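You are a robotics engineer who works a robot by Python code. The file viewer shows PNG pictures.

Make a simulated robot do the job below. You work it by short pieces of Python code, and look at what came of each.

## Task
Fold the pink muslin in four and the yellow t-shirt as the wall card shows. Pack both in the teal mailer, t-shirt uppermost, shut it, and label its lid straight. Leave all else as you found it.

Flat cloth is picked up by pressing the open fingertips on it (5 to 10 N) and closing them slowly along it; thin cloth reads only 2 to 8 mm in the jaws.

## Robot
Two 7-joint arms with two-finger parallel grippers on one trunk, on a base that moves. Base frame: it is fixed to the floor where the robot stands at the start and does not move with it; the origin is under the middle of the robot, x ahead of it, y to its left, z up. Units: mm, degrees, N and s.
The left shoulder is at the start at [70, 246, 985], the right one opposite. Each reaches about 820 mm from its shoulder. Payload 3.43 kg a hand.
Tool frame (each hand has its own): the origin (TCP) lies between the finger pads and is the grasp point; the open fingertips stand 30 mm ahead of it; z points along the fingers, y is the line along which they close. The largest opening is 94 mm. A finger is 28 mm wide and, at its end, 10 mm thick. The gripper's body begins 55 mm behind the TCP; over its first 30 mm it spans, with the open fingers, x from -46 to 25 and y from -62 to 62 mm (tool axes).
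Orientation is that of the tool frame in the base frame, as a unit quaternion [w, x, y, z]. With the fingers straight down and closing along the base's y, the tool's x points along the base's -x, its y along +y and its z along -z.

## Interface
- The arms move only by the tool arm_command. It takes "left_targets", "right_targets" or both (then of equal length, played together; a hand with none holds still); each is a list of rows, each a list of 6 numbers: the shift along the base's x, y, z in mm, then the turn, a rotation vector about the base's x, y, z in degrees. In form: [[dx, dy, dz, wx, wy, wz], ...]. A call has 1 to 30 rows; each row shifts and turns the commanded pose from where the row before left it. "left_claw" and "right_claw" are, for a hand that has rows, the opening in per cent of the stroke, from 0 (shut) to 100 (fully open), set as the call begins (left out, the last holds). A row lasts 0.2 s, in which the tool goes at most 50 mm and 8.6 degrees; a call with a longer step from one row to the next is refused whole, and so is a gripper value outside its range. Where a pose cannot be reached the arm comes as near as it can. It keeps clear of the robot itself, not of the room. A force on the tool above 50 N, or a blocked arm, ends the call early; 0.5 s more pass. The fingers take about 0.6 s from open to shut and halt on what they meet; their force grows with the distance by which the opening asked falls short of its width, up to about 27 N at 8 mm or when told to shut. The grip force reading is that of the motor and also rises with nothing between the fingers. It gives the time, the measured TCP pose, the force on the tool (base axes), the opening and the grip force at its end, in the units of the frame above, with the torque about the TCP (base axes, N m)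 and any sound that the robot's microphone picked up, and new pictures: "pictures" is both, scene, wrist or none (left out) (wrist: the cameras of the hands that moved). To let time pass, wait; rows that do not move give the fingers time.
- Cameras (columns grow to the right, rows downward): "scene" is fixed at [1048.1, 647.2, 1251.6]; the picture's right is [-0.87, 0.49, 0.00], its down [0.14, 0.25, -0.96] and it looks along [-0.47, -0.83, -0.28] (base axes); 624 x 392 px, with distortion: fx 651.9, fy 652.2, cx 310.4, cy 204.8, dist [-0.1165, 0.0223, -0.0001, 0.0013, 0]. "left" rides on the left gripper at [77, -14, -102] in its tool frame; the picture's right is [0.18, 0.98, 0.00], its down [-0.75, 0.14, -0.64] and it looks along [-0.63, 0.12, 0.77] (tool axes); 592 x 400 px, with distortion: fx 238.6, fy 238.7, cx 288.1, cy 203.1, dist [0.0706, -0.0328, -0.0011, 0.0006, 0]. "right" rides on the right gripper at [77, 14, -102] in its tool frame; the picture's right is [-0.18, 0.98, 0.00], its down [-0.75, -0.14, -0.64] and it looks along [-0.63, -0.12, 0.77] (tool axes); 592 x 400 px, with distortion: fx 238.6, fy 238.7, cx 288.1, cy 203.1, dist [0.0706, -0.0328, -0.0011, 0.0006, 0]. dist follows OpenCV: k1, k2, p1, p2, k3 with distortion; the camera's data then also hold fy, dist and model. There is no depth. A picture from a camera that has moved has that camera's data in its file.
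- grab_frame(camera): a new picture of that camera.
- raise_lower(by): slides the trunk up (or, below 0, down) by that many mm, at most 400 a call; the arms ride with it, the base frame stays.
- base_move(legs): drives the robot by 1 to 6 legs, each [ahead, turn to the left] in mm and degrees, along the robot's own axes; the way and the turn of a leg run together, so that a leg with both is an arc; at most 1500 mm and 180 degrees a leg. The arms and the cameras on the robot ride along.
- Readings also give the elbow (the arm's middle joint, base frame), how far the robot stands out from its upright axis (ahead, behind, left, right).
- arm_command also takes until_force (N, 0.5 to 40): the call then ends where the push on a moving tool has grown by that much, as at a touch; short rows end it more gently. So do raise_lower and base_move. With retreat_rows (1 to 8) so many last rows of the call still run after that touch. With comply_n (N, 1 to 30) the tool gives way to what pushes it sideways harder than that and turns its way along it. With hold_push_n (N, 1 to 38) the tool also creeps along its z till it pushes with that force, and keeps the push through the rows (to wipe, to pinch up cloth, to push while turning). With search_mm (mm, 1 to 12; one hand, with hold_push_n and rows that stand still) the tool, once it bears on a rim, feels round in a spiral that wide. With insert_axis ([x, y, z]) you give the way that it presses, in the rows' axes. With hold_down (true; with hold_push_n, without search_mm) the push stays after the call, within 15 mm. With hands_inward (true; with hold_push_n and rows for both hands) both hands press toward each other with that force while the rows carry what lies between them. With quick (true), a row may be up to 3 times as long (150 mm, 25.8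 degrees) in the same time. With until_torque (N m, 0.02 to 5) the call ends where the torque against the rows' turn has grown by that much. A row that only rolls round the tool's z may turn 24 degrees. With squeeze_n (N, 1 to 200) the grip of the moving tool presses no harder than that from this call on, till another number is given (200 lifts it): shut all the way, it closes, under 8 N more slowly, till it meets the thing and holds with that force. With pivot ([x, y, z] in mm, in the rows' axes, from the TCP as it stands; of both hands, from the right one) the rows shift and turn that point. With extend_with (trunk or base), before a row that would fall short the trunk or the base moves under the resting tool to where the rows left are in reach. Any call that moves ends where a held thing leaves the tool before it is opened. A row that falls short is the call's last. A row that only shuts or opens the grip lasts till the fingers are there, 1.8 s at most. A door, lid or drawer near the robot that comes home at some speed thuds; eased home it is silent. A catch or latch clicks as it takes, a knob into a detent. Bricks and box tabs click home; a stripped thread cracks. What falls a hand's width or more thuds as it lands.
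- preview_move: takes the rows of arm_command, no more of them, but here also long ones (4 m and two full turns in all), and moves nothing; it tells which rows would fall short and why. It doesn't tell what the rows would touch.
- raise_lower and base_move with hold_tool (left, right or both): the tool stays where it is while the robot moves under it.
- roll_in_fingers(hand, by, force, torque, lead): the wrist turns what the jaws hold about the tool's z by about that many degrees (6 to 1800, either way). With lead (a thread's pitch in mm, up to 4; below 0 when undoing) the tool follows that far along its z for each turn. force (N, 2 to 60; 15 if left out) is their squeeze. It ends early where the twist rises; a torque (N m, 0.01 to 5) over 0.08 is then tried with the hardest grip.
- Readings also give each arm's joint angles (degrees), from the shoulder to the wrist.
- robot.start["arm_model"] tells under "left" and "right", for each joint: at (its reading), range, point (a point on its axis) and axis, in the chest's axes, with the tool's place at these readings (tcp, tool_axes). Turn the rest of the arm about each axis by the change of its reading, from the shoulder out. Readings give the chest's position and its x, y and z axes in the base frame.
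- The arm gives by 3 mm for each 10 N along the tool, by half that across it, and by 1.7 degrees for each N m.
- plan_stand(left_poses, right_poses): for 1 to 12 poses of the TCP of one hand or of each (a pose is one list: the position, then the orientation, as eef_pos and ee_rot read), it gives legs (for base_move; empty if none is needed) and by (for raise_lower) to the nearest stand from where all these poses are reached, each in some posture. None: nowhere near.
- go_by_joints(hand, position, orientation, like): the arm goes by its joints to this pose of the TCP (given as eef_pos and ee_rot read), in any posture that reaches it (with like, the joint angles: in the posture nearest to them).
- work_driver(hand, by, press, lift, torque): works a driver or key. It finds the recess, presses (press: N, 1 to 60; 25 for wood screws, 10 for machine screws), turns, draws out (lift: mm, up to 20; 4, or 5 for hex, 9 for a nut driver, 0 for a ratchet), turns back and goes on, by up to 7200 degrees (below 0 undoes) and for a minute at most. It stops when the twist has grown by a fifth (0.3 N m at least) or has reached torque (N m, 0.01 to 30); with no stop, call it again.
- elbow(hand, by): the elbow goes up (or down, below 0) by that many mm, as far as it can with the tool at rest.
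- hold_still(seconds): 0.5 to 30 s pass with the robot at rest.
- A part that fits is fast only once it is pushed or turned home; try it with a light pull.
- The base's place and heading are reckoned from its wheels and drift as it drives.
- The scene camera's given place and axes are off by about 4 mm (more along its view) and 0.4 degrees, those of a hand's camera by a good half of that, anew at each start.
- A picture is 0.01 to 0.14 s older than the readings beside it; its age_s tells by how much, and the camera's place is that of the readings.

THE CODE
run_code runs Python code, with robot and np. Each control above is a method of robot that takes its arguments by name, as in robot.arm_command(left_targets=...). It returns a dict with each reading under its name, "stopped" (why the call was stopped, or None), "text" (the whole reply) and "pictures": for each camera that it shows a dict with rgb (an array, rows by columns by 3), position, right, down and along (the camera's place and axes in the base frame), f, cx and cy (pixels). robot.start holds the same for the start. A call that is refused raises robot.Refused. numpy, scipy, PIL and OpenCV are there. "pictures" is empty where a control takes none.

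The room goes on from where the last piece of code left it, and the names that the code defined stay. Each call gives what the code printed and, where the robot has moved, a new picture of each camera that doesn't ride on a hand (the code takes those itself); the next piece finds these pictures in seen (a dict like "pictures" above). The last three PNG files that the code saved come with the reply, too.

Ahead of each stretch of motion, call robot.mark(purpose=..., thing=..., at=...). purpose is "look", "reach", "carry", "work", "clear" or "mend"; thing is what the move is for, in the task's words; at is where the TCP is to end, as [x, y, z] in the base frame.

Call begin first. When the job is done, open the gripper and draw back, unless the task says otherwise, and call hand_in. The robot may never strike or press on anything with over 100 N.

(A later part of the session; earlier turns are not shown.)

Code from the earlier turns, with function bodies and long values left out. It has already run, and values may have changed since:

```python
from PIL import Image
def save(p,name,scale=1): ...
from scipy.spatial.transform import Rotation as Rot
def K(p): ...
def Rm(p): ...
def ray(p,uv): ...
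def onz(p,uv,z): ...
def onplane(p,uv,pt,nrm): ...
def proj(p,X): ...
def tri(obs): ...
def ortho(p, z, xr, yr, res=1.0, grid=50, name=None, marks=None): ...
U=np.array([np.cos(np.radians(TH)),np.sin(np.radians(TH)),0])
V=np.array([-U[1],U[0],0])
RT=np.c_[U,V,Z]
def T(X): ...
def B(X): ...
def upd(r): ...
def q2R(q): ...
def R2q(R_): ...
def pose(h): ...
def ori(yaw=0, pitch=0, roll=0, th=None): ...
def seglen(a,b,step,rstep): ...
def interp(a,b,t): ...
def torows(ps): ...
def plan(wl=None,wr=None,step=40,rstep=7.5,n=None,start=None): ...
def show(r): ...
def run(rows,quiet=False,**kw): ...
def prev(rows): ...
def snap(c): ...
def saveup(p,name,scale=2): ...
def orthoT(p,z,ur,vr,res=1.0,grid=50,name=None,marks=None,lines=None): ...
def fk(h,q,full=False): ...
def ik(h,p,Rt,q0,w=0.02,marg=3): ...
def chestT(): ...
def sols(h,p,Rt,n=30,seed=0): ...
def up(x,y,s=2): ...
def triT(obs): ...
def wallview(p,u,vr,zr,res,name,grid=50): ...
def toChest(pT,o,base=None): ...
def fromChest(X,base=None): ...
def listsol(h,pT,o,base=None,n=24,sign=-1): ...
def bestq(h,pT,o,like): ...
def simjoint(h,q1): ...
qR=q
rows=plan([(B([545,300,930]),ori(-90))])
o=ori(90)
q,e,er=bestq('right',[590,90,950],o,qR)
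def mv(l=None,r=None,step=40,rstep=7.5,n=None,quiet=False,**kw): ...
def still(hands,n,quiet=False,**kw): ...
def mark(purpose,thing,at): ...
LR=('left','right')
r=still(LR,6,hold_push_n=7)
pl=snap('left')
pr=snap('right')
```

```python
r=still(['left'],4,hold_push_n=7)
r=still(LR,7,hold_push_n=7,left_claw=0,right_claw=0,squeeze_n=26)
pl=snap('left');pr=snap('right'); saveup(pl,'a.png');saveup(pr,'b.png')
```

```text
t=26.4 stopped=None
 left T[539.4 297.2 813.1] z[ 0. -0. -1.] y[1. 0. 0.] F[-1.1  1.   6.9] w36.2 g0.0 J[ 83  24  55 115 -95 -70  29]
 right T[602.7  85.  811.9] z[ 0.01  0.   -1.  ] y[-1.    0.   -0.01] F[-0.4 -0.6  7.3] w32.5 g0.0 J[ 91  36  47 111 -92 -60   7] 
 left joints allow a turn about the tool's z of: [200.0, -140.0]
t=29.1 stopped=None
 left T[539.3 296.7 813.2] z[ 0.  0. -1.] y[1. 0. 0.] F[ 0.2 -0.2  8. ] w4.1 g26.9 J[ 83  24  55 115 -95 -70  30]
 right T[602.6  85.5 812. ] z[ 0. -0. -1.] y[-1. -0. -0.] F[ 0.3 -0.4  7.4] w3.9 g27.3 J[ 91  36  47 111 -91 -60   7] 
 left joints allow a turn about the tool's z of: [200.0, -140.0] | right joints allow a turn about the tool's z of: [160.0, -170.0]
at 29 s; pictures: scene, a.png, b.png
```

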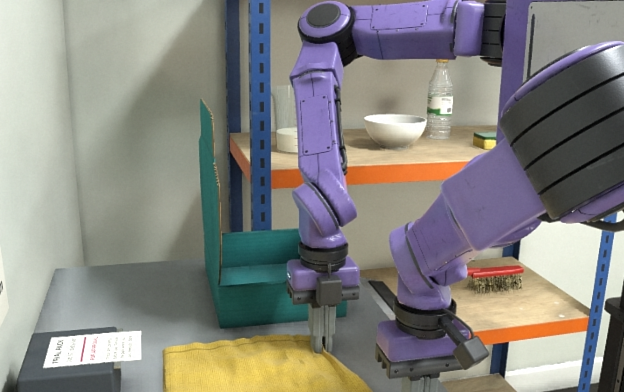

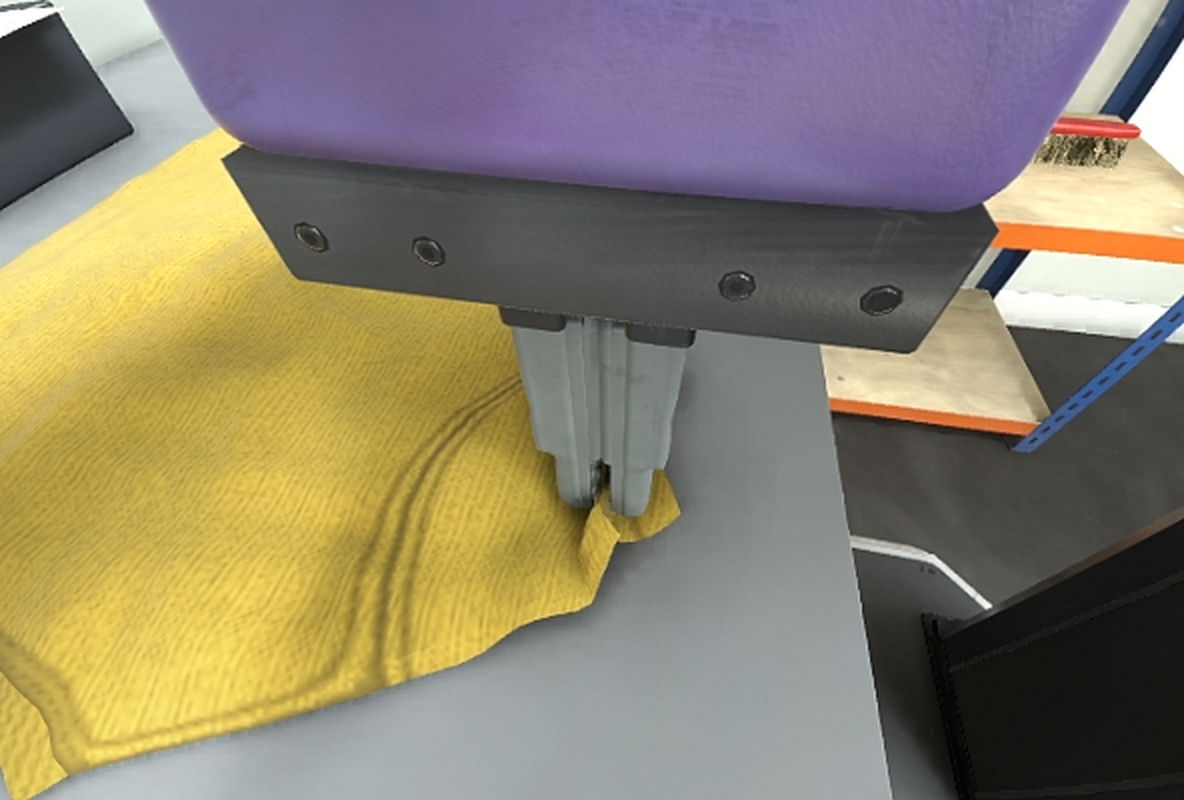

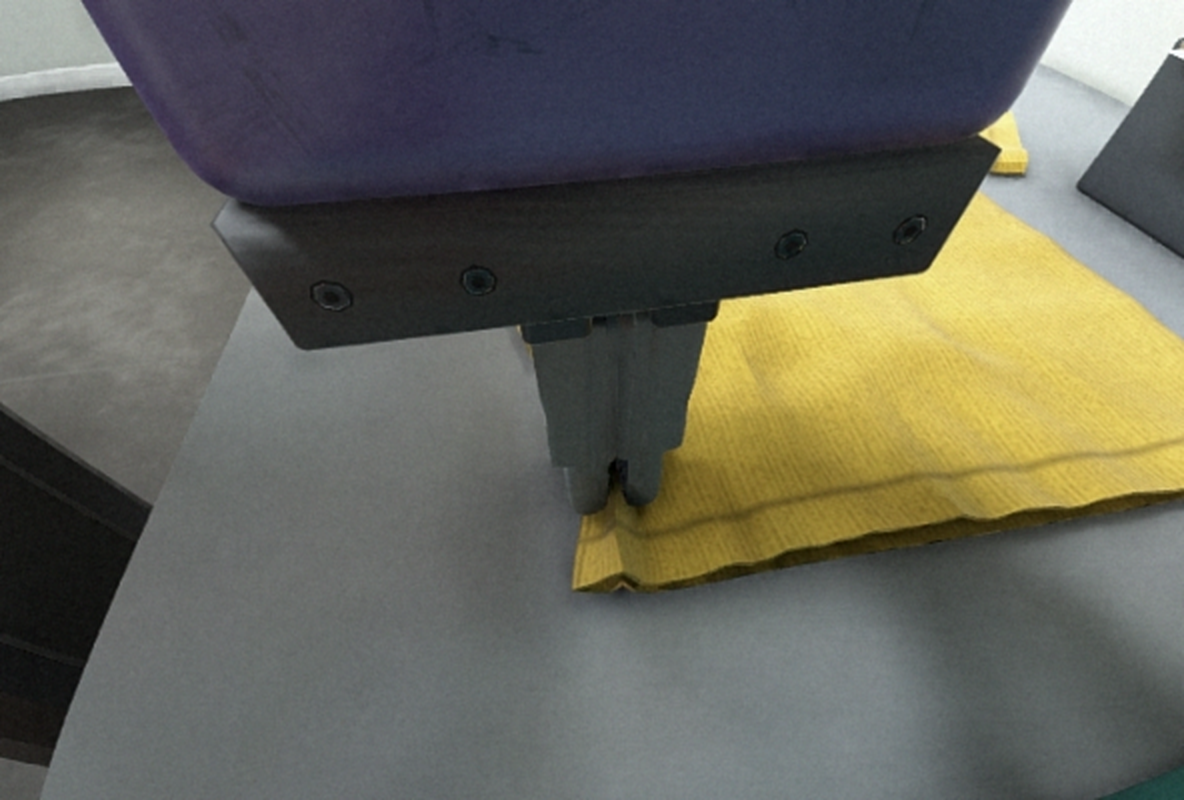

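```python
mark("work","yellow t-shirt, draw near and fold the near side in",[405,322,828])
mv([([520,300,826],ori(-90)),([405,322,826],ori(-90))],[([583,88,825],ori(90)),([468,110,825],ori(90))],step=22)
pl=snap('left');pr=snap('right'); saveup(pl,'a.png')
orthoT(pl,783,(350,850),(0,480),0.6,50,'o1.png');
orthoT(pr,783,(350,850),(0,480),0.6,50,'o2.png');
```

```text
t=30.9 stopped=None
 left T[406.2 322.7 824.1] z[-0.01 -0.   -1.  ] y[ 1.    0.   -0.01] F[ 0.2 -0.1  0.2] w4.1 g26.5 J[  80   24   47  135 -111  -78   56]
 right T[468.9 109.6 822.4] z[-0.01  0.   -1.  ] y[-1.   -0.    0.01] F[ 0.   0.6 -0.2] w3.7 g27.7 J[  89   34   43  132 -108  -67   37] 
 left joints allow a turn about the tool's z of: [240.0, -120.0] | right joints allow a turn about the tool's z of: [140.0, -270.0]
at 31 s; pictures: scene, a.png, o1.png, o2.png
```

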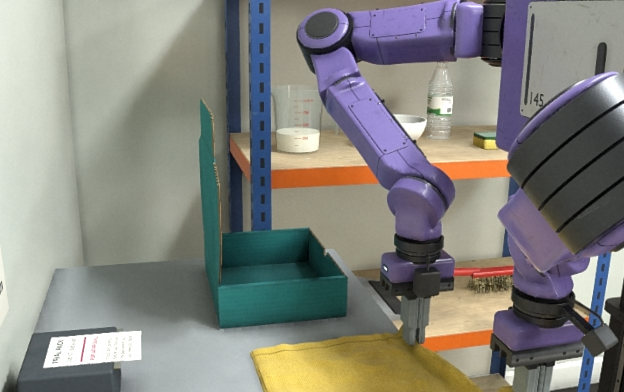

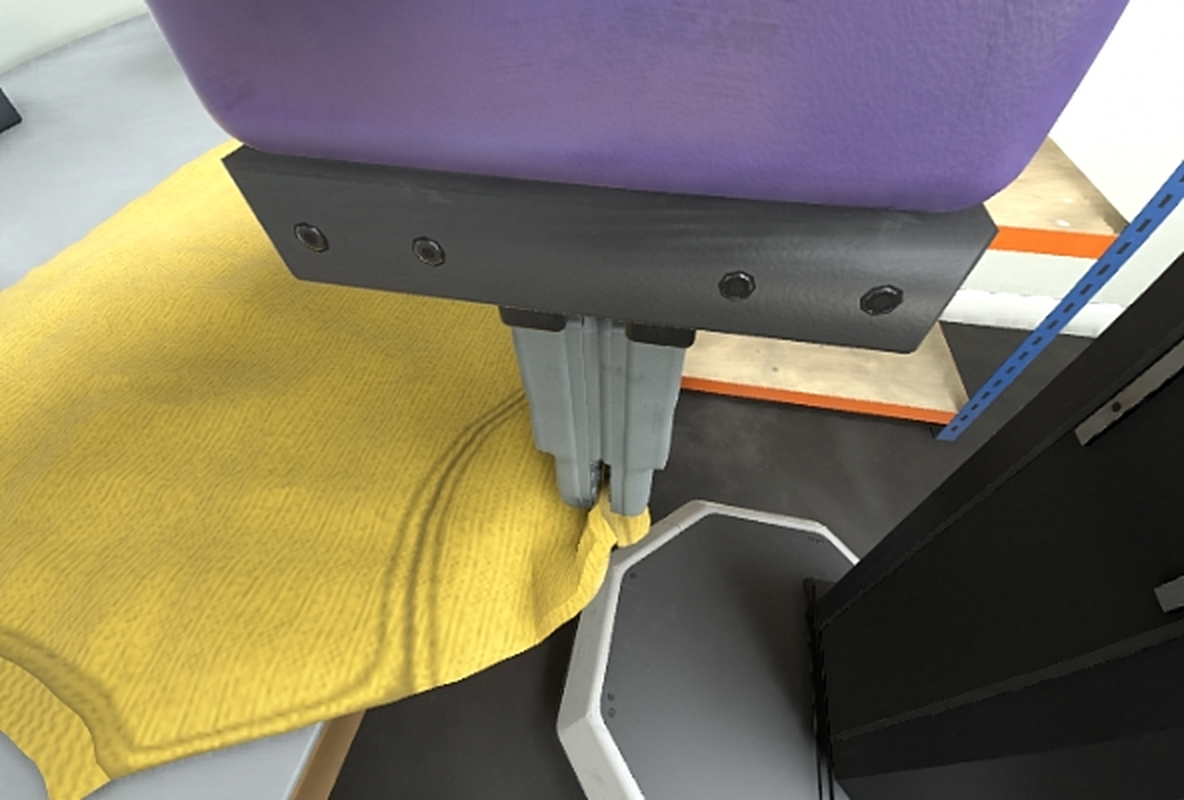

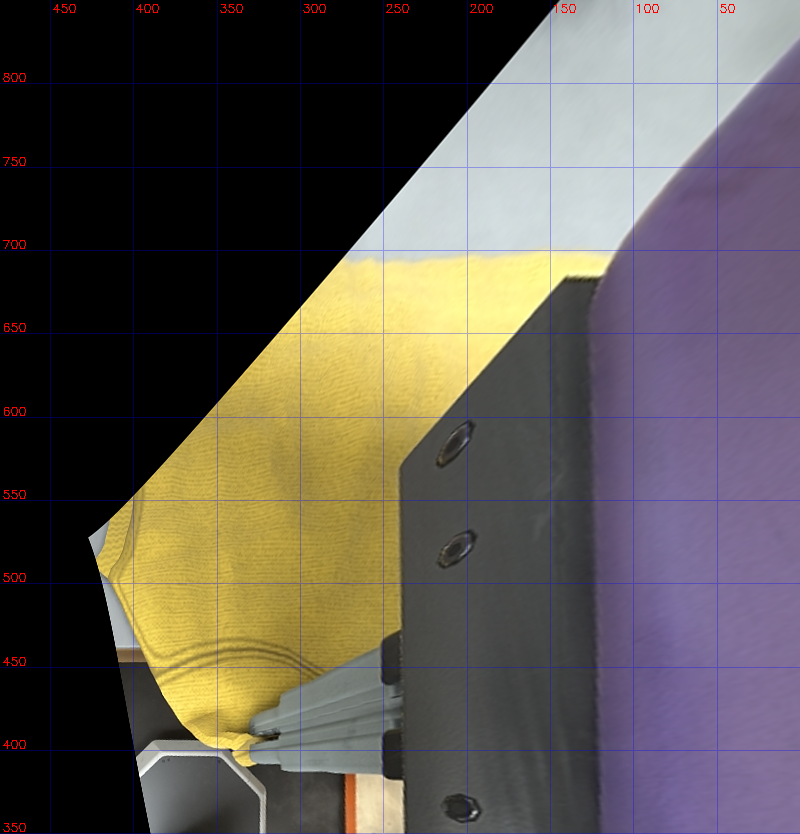

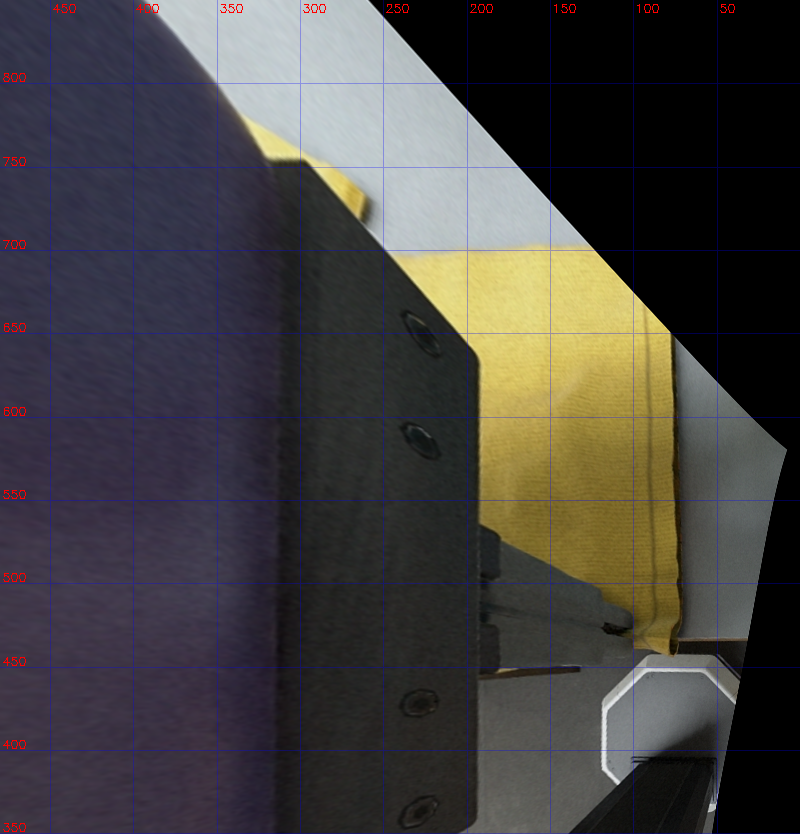

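```python
def lean(yaw,du=0,dv=0):
    # vertical hand of given yaw, fingers leaned by du toward +u and dv toward +v (degrees)
    rv=np.radians(-du*V+dv*U)
    return Rot.from_rotvec(rv)*ori(yaw)
def tip(p,o): return (np.array(p,float)-30*(RT.T@o.as_matrix()[:,2]),o)
wl=[tip(p,lean(-90,a)) for p,a in[((428,323,832),-8),((487,323,848),-17),((540,323,830),-27),((566,323,801),-35)]]
wr=[tip(p,lean(90,a)) for p,a in[((475,110,805),-8),((490,110,811),-17),((505,110,808),-27),((513,110,799),-35)]]
print(wl[-1][0],wr[-1][0])
prev(plan([(B(p),o) for p,o in wl],[(B(p),o) for p,o in wr],step=20))
mark("work","yellow t-shirt, fold the near side in",wl[-1][0])
mv(wl,wr,step=20)
pl=snap('left');pr=snap('right'); saveup(pl,'a.png');saveup(pr,'b.png')
```

```text
[583.20729309 323.         825.57456133] [530.20729309 110.         823.57456133]
every row is in reach
t=34.0 stopped=None
 left T[582.3 322.9 825.6] z[-0.57  0.   -0.82] y[ 0.82 -0.   -0.57] F[-1.3 -0.5  1.3] w3.7 g27.8 J[ 79  23  62  86 -40 -88 -10]
 right T[529.8 110.4 823.3] z[-0.57 -0.   -0.82] y[-0.82  0.    0.57] F[0.5 2.1 1.7] w3.7 g27.6 J[ 85  29  52  99 -44 -78 -12] 
 left joints allow a turn about the tool's z of: [200.0, -230.0] | right joints allow a turn about the tool's z of: [240.0, -200.0]
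at 34 s; pictures: scene, a.png, b.png
```

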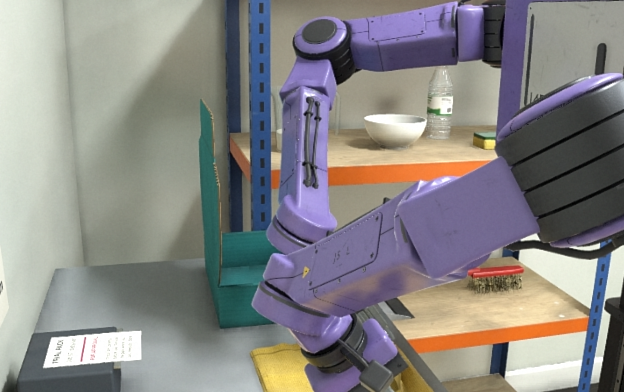

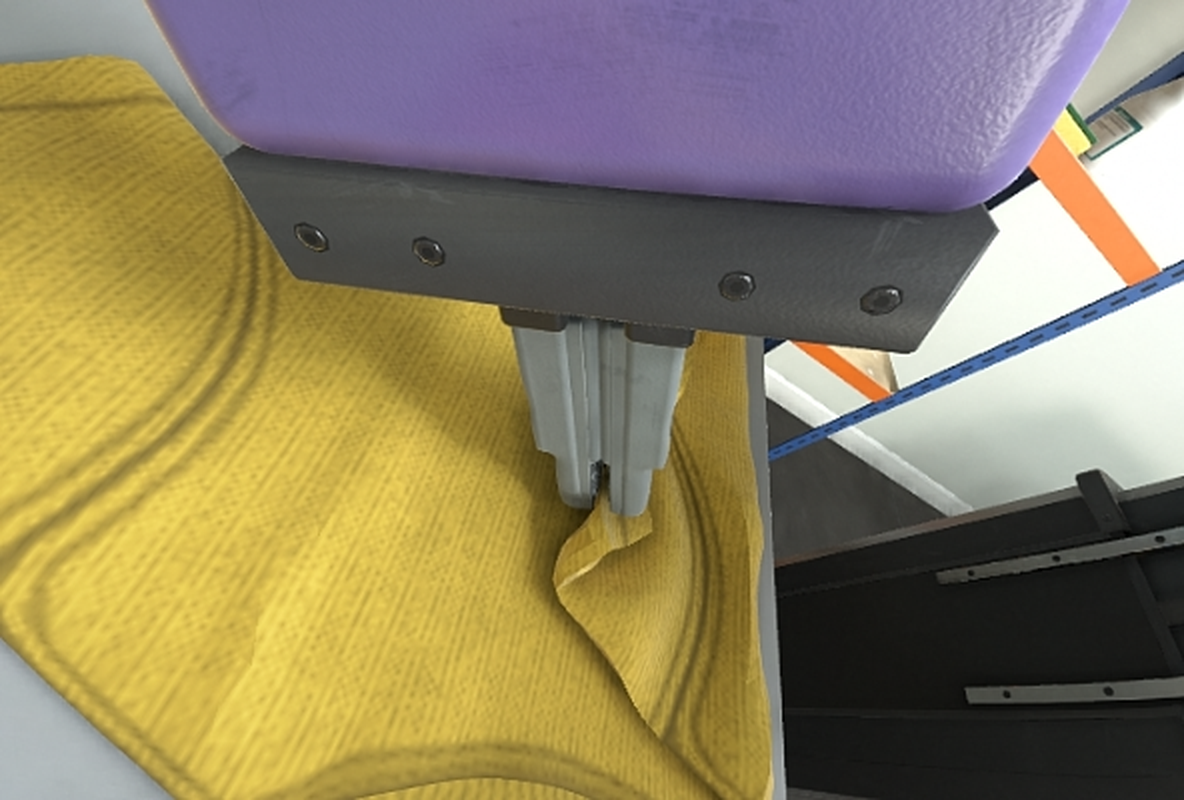

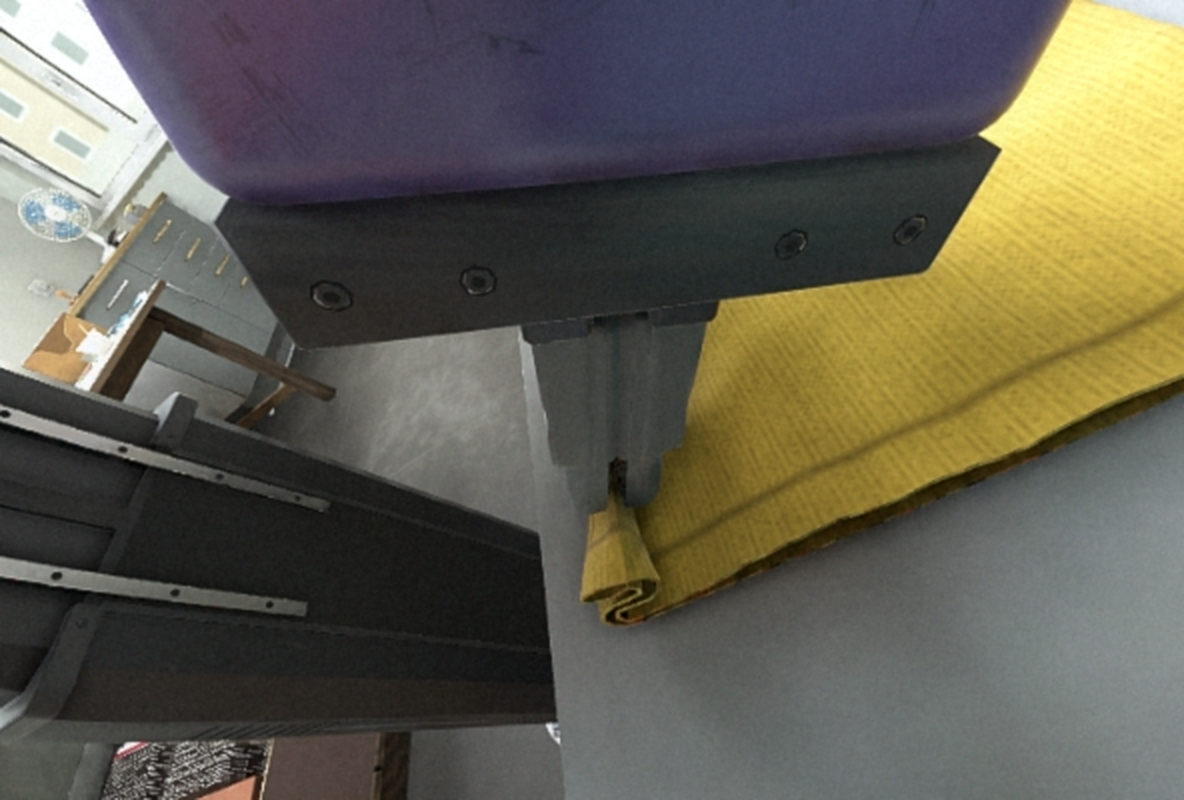

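```python
a=orthoT(pl,787,(430,750),(150,480),0.5,25);b=orthoT(pr,787,(430,750),(20,300),0.5,25)
Image.fromarray(np.hstack([a,b])).save('o1.png')
```

```text
at 34 s; pictures: o1.png
```

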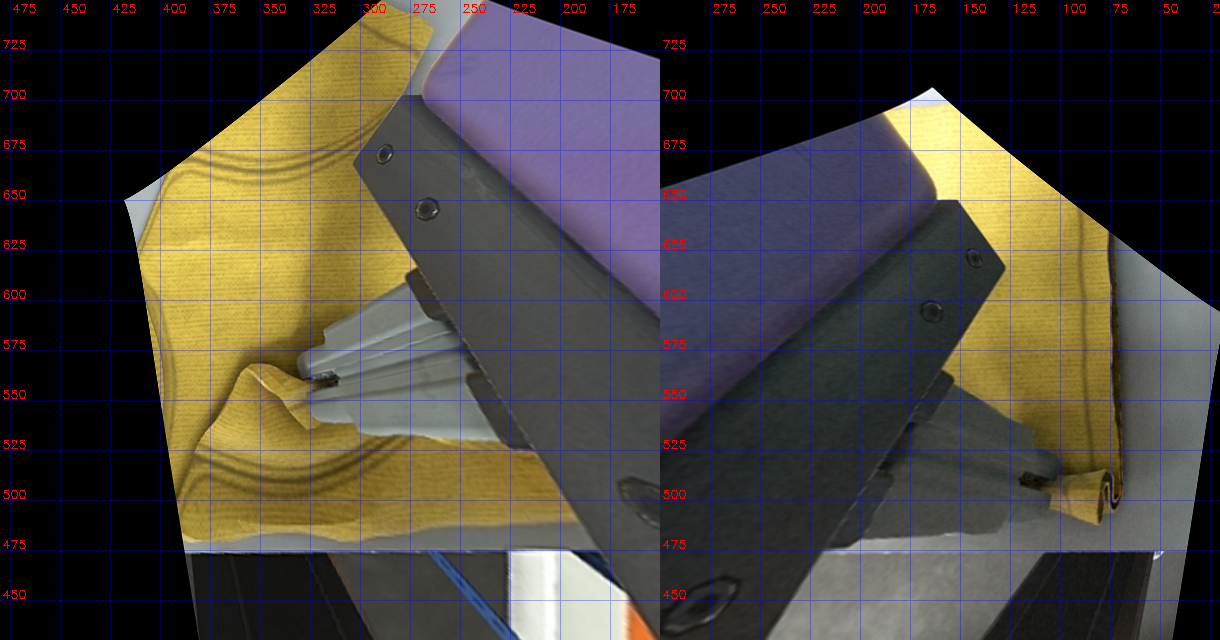

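```python
mark("clear","yellow t-shirt",[580,323,830])
wl=[tip((574,323,801),lean(-90,-15))]; wr=[tip((521,110,799),lean(90,-15))]
mv(wl,wr,n=4,left_claw=26,right_claw=26)
pl=snap('left');pr=snap('right'); saveup(pl,'a.png');saveup(pr,'b.png')
```

```text
t=35.5 stopped=None
 left T[582.  323.1 829.5] z[-0.26  0.   -0.96] y[ 0.96  0.   -0.26] F[ 0.6 -0.4  0.1] w24.8 g0.0 J[ 84  28  59 102 -66 -73   3]
 right T[528.7 109.8 828.5] z[-0.26  0.01 -0.97] y[-0.97 -0.    0.26] F[0.2 1.  0.3] w24.7 g0.0 J[ 92  33  47 116 -73 -63   3] 
 left joints allow a turn about the tool's z of: [180.0, -230.0] | right joints allow a turn about the tool's z of: [250.0, -180.0]
at 36 s; pictures: scene, a.png, b.png
```

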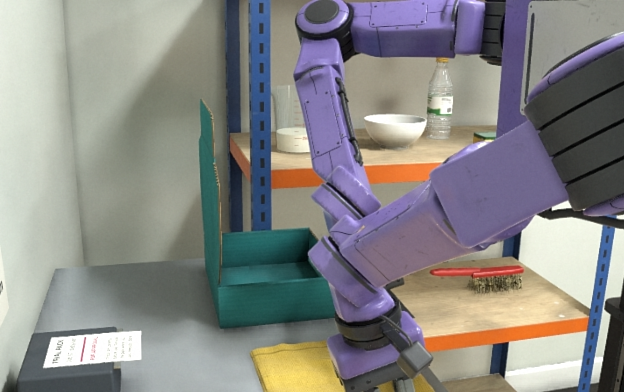

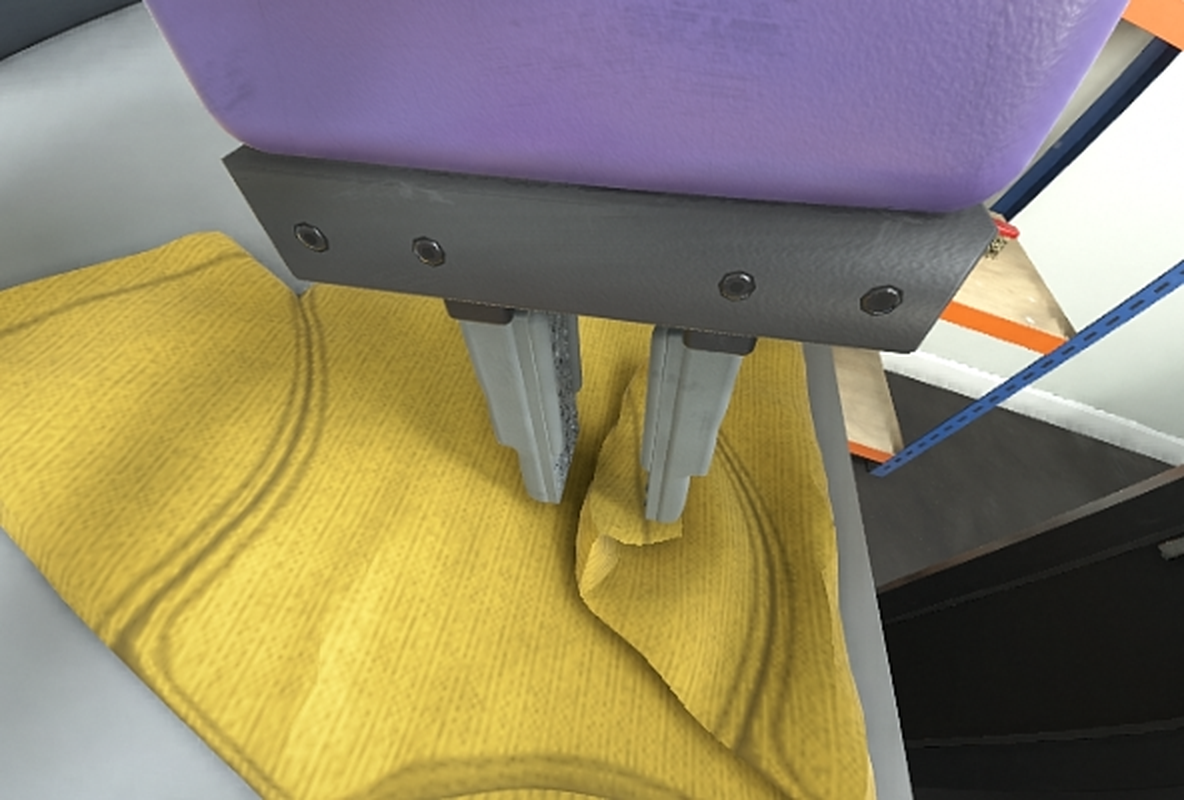

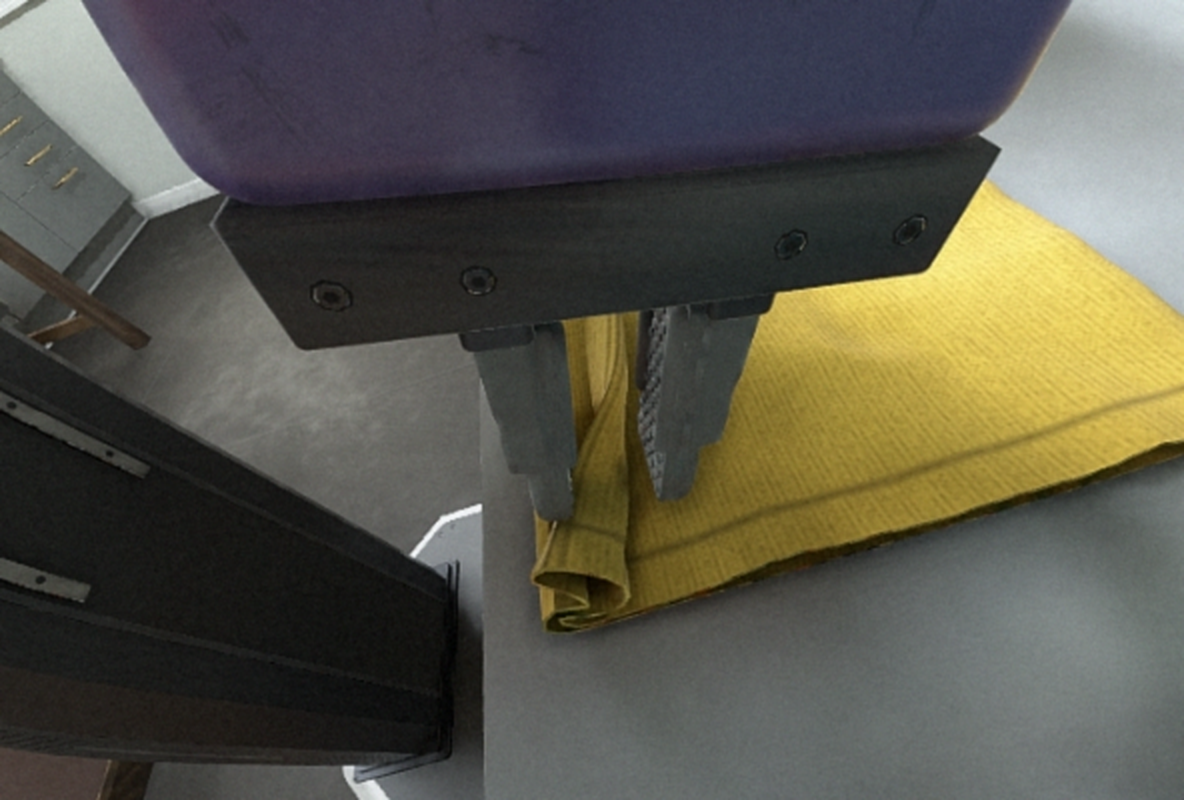

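```python
mark("work","yellow t-shirt, stroke the near flap flat",[670,323,830])
wl=[tip((595,320,796),lean(-90,0)),tip((675,318,796),lean(-90,0))]; wr=[tip((535,108,795),lean(90,0)),tip((590,108,795),lean(90,0))]
mv(wl,wr,step=14)
pl=snap('left');pr=snap('right'); saveup(pl,'a.png');saveup(pr,'b.png')
```

```text
t=37.6 stopped=None
 left T[674.7 318.1 825.4] z[ 0.  0. -1.] y[1. 0. 0.] F[-1.   0.3  0.5] w24.8 g0.0 J[ 85  24  60  94 -79 -68   2]
 right T[590.5 107.6 824.3] z[-0. -0. -1.] y[-1.    0.01  0.  ] F[-0.4 -0.2 -0.1] w24.7 g0.0 J[ 94  32  46 114 -90 -60  12] 
 left joints allow a turn about the tool's z of: [170.0, -230.0] | right joints allow a turn about the tool's z of: [160.0, -180.0]
at 38 s; pictures: scene, a.png, b.png
```

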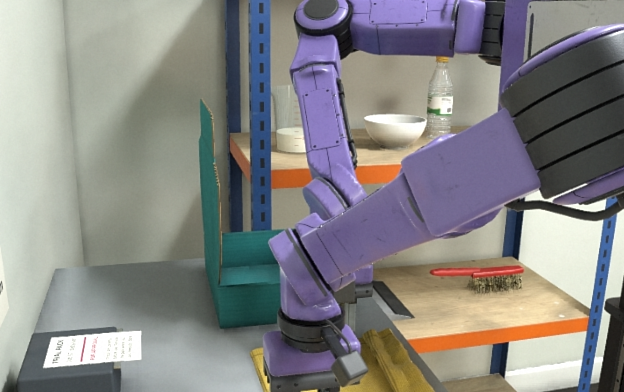

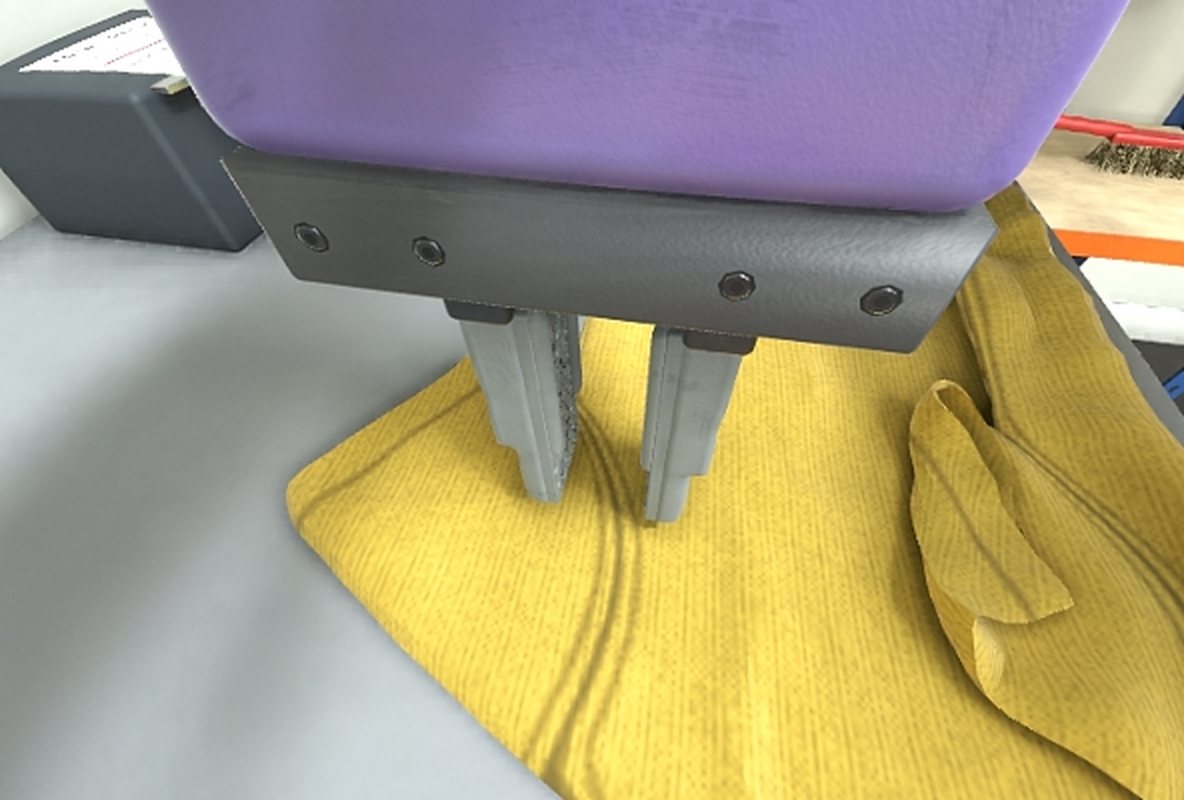

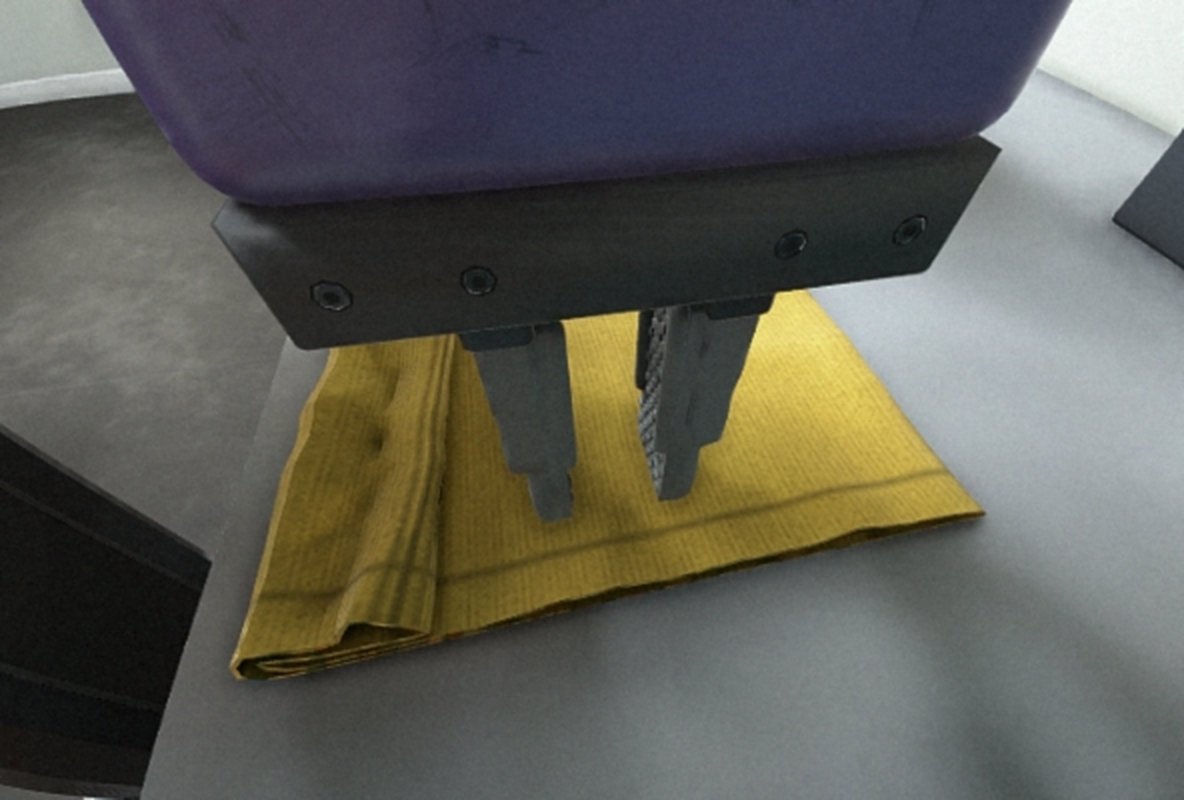

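```python
a=orthoT(pl,793,(450,830),(150,480),0.5,25);b=orthoT(pr,783,(450,830),(20,300),0.5,25)
Image.fromarray(np.hstack([a,b])).save('o1.png')
print('sleeve tip',T(onz(pl,up(1073,604),797)),'far cuff tip',T(onz(pl,up(288,490),783)),T(onz(pl,up(560,798),783)),T(onz(pl,up(465,358),783)))
print('hem far',T(onz(pr,up(985,514),781)),'hem fold',T(onz(pr,up(230,670),783)),T(onz(pr,up(806,292),782)))
```

```text
sleeve tip [551.5 333.6 797. ] far cuff tip [778.4 336.7 783. ] [670.9 395.3 783. ] [744.6 268.5 783. ]
hem far [706.3  77.5 781. ] hem fold [485.5  75.7 783. ] [700.7 190.5 782. ]
at 38 s; pictures: o1.png
```

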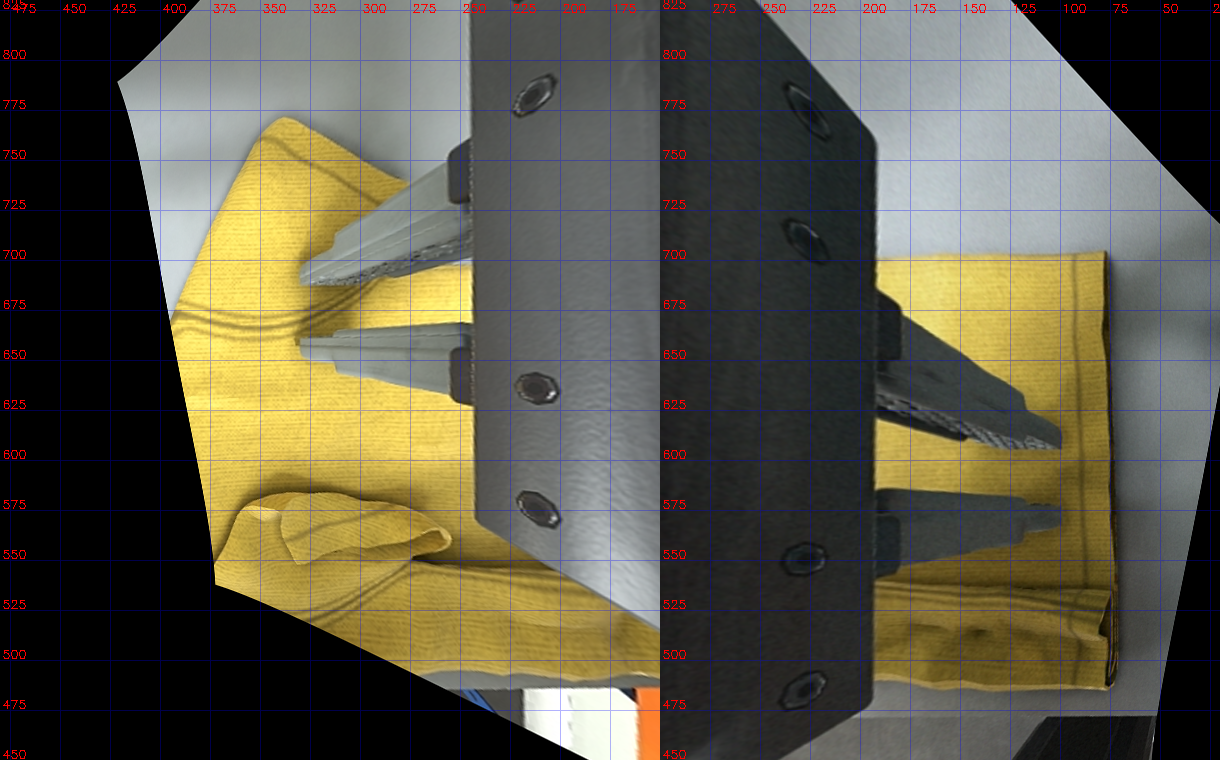

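```python
o=ori(-90)
mark("mend","yellow t-shirt, near sleeve's tip",[640,320,821])
mv([([640,319,845],o),([560,322,848],o),([532,322,838],o),([530,322,821.5],o)],step=26,left_claw=6,quiet=True)
mv([([640,322,821.5],o)],step=16)
pl=snap('left'); saveup(pl,'a.png')
```

```text
t=41.5 stopped=None
 left T[641.  321.8 820.8] z[-0. -0. -1.] y[ 1.  0. -0.] F[-0.8 -0.9  0.1] w5.4 g0.1 J[ 86  26  57 100 -83 -67   8]
 right T[590.3 107.5 824.3] z[-0. -0. -1.] y[-1.    0.01  0.  ] F[-0.3 -0.1 -0.2] w24.7 g0.0 J[ 94  32  46 114 -90 -60  12] 
 left joints allow a turn about the tool's z of: [180.0, -230.0]
at 42 s; pictures: scene, a.png
```

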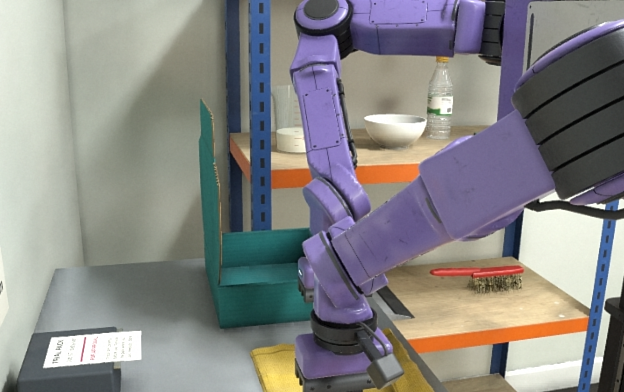

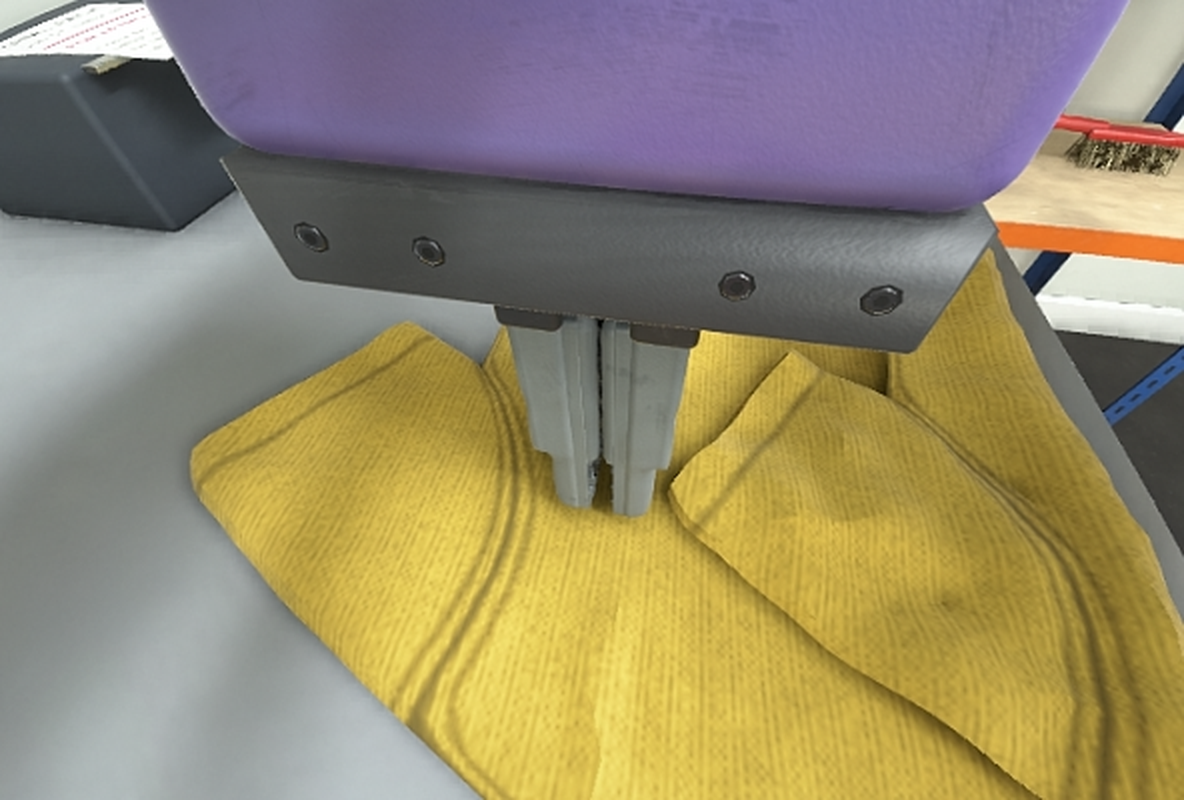

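```python
print([T(onz(pl,up(*q),783)) for q in [(192,455),(196,490),(408,322),(483,367),(420,730)]],T(onz(pl,up(670,490),788)))
mark("reach","yellow t-shirt, far sleeve and side",[752,331,813])
mv([([700,328,835],ori(-90)),([750,331,830],ori(-90)),([750,331,817],ori(-90))],[([650,111,832],ori(90)),([686,113,828],ori(90)),([686,113,816],ori(90))],step=25,left_claw=35,right_claw=35,quiet=True)
r=still(LR,4,hold_push_n=7)
pl=snap('left');pr=snap('right'); saveup(pl,'a.png');saveup(pr,'b.png')
```

```text
[array([779.1, 336.1, 783. ]), array([768.5, 347.4, 783. ]), array([739.7, 260.7, 783. ]), array([699.3, 279.7, 783. ]), array([672.2, 393.3, 783. ])] [620.7 322.8 788. ]
t=44.1 stopped=None
 left T[749.4 331.4 813.5] z[ 0. -0. -1.] y[ 1.   -0.01  0.  ] F[0.1 1.3 4.6] w32.5 g0.0 J[ 81  20  63  74 -72 -69 -14]
 right T[685.9 113.  812. ] z[ 0. -0. -1.] y[-1. -0. -0.] F[-0.6 -1.4  8.9] w32.6 g0.4 J[ 89  26  52  92 -77 -60  -7] 
 left joints allow a turn about the tool's z of: [160.0, -240.0] | right joints allow a turn about the tool's z of: [250.0, -160.0]
at 44 s; pictures: scene, a.png, b.png
```

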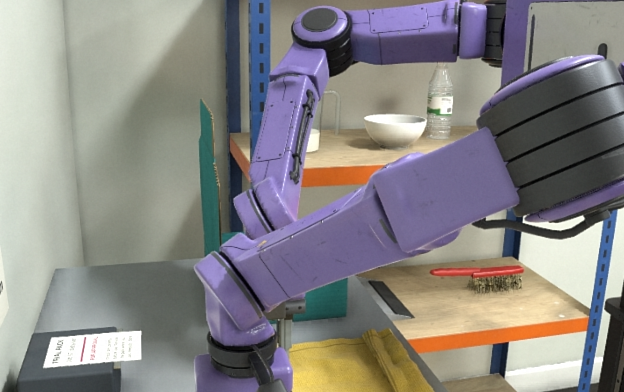

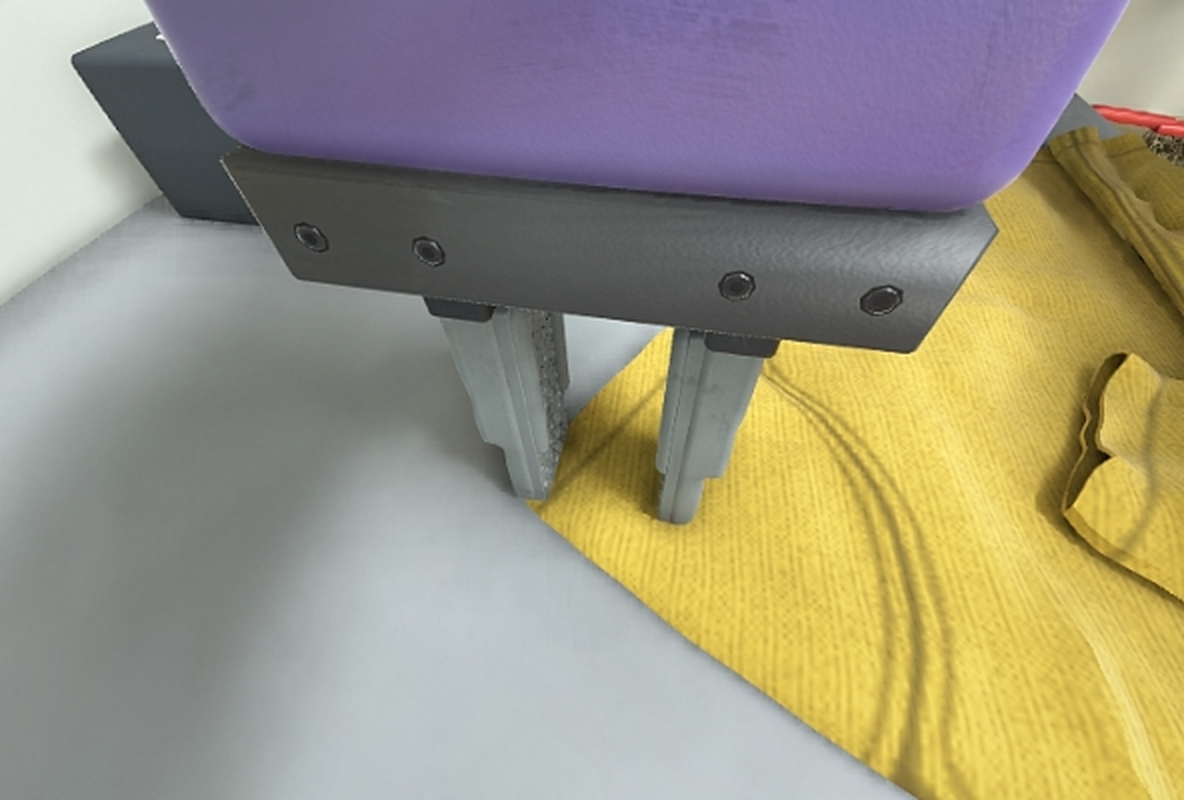

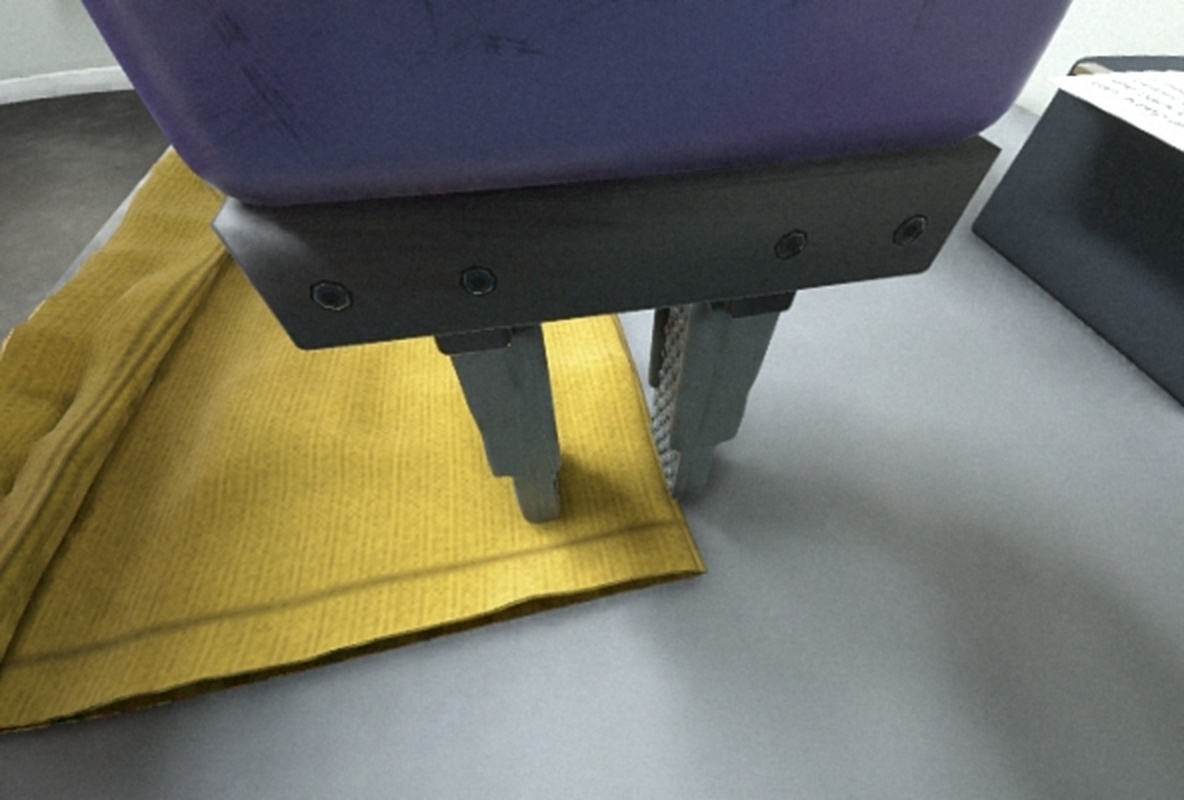

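```python
r=still(['left'],2,hold_push_n=7,quiet=True)
r=still(LR,6,hold_push_n=7,left_claw=0,right_claw=0)
pl=snap('left');pr=snap('right'); saveup(pl,'a.png');saveup(pr,'b.png')
a=orthoT(pl,785,(450,830),(100,430),0.5,25);b=orthoT(pr,785,(450,830),(20,300),0.5,25)
Image.fromarray(np.hstack([a,b])).save('o1.png')
```

```text
t=51.5 stopped=None
 left T[749.  331.1 813.6] z[ 0. -0. -1.] y[1. 0. 0.] F[ 0.  -0.1  7.4] w3.2 g26.3 J[ 81  20  63  74 -71 -69 -14]
 right T[685.6 113.4 812.1] z[ 0.  0. -1.] y[-1.  0.  0.] F[-1.3 -0.2  6.7] w4.8 g7.7 J[ 89  26  52  92 -76 -60  -7] 
 left joints allow a turn about the tool's z of: [160.0, -240.0] | right joints allow a turn about the tool's z of: [250.0, -160.0]
at 52 s; pictures: scene, a.png, b.png, o1.png
```

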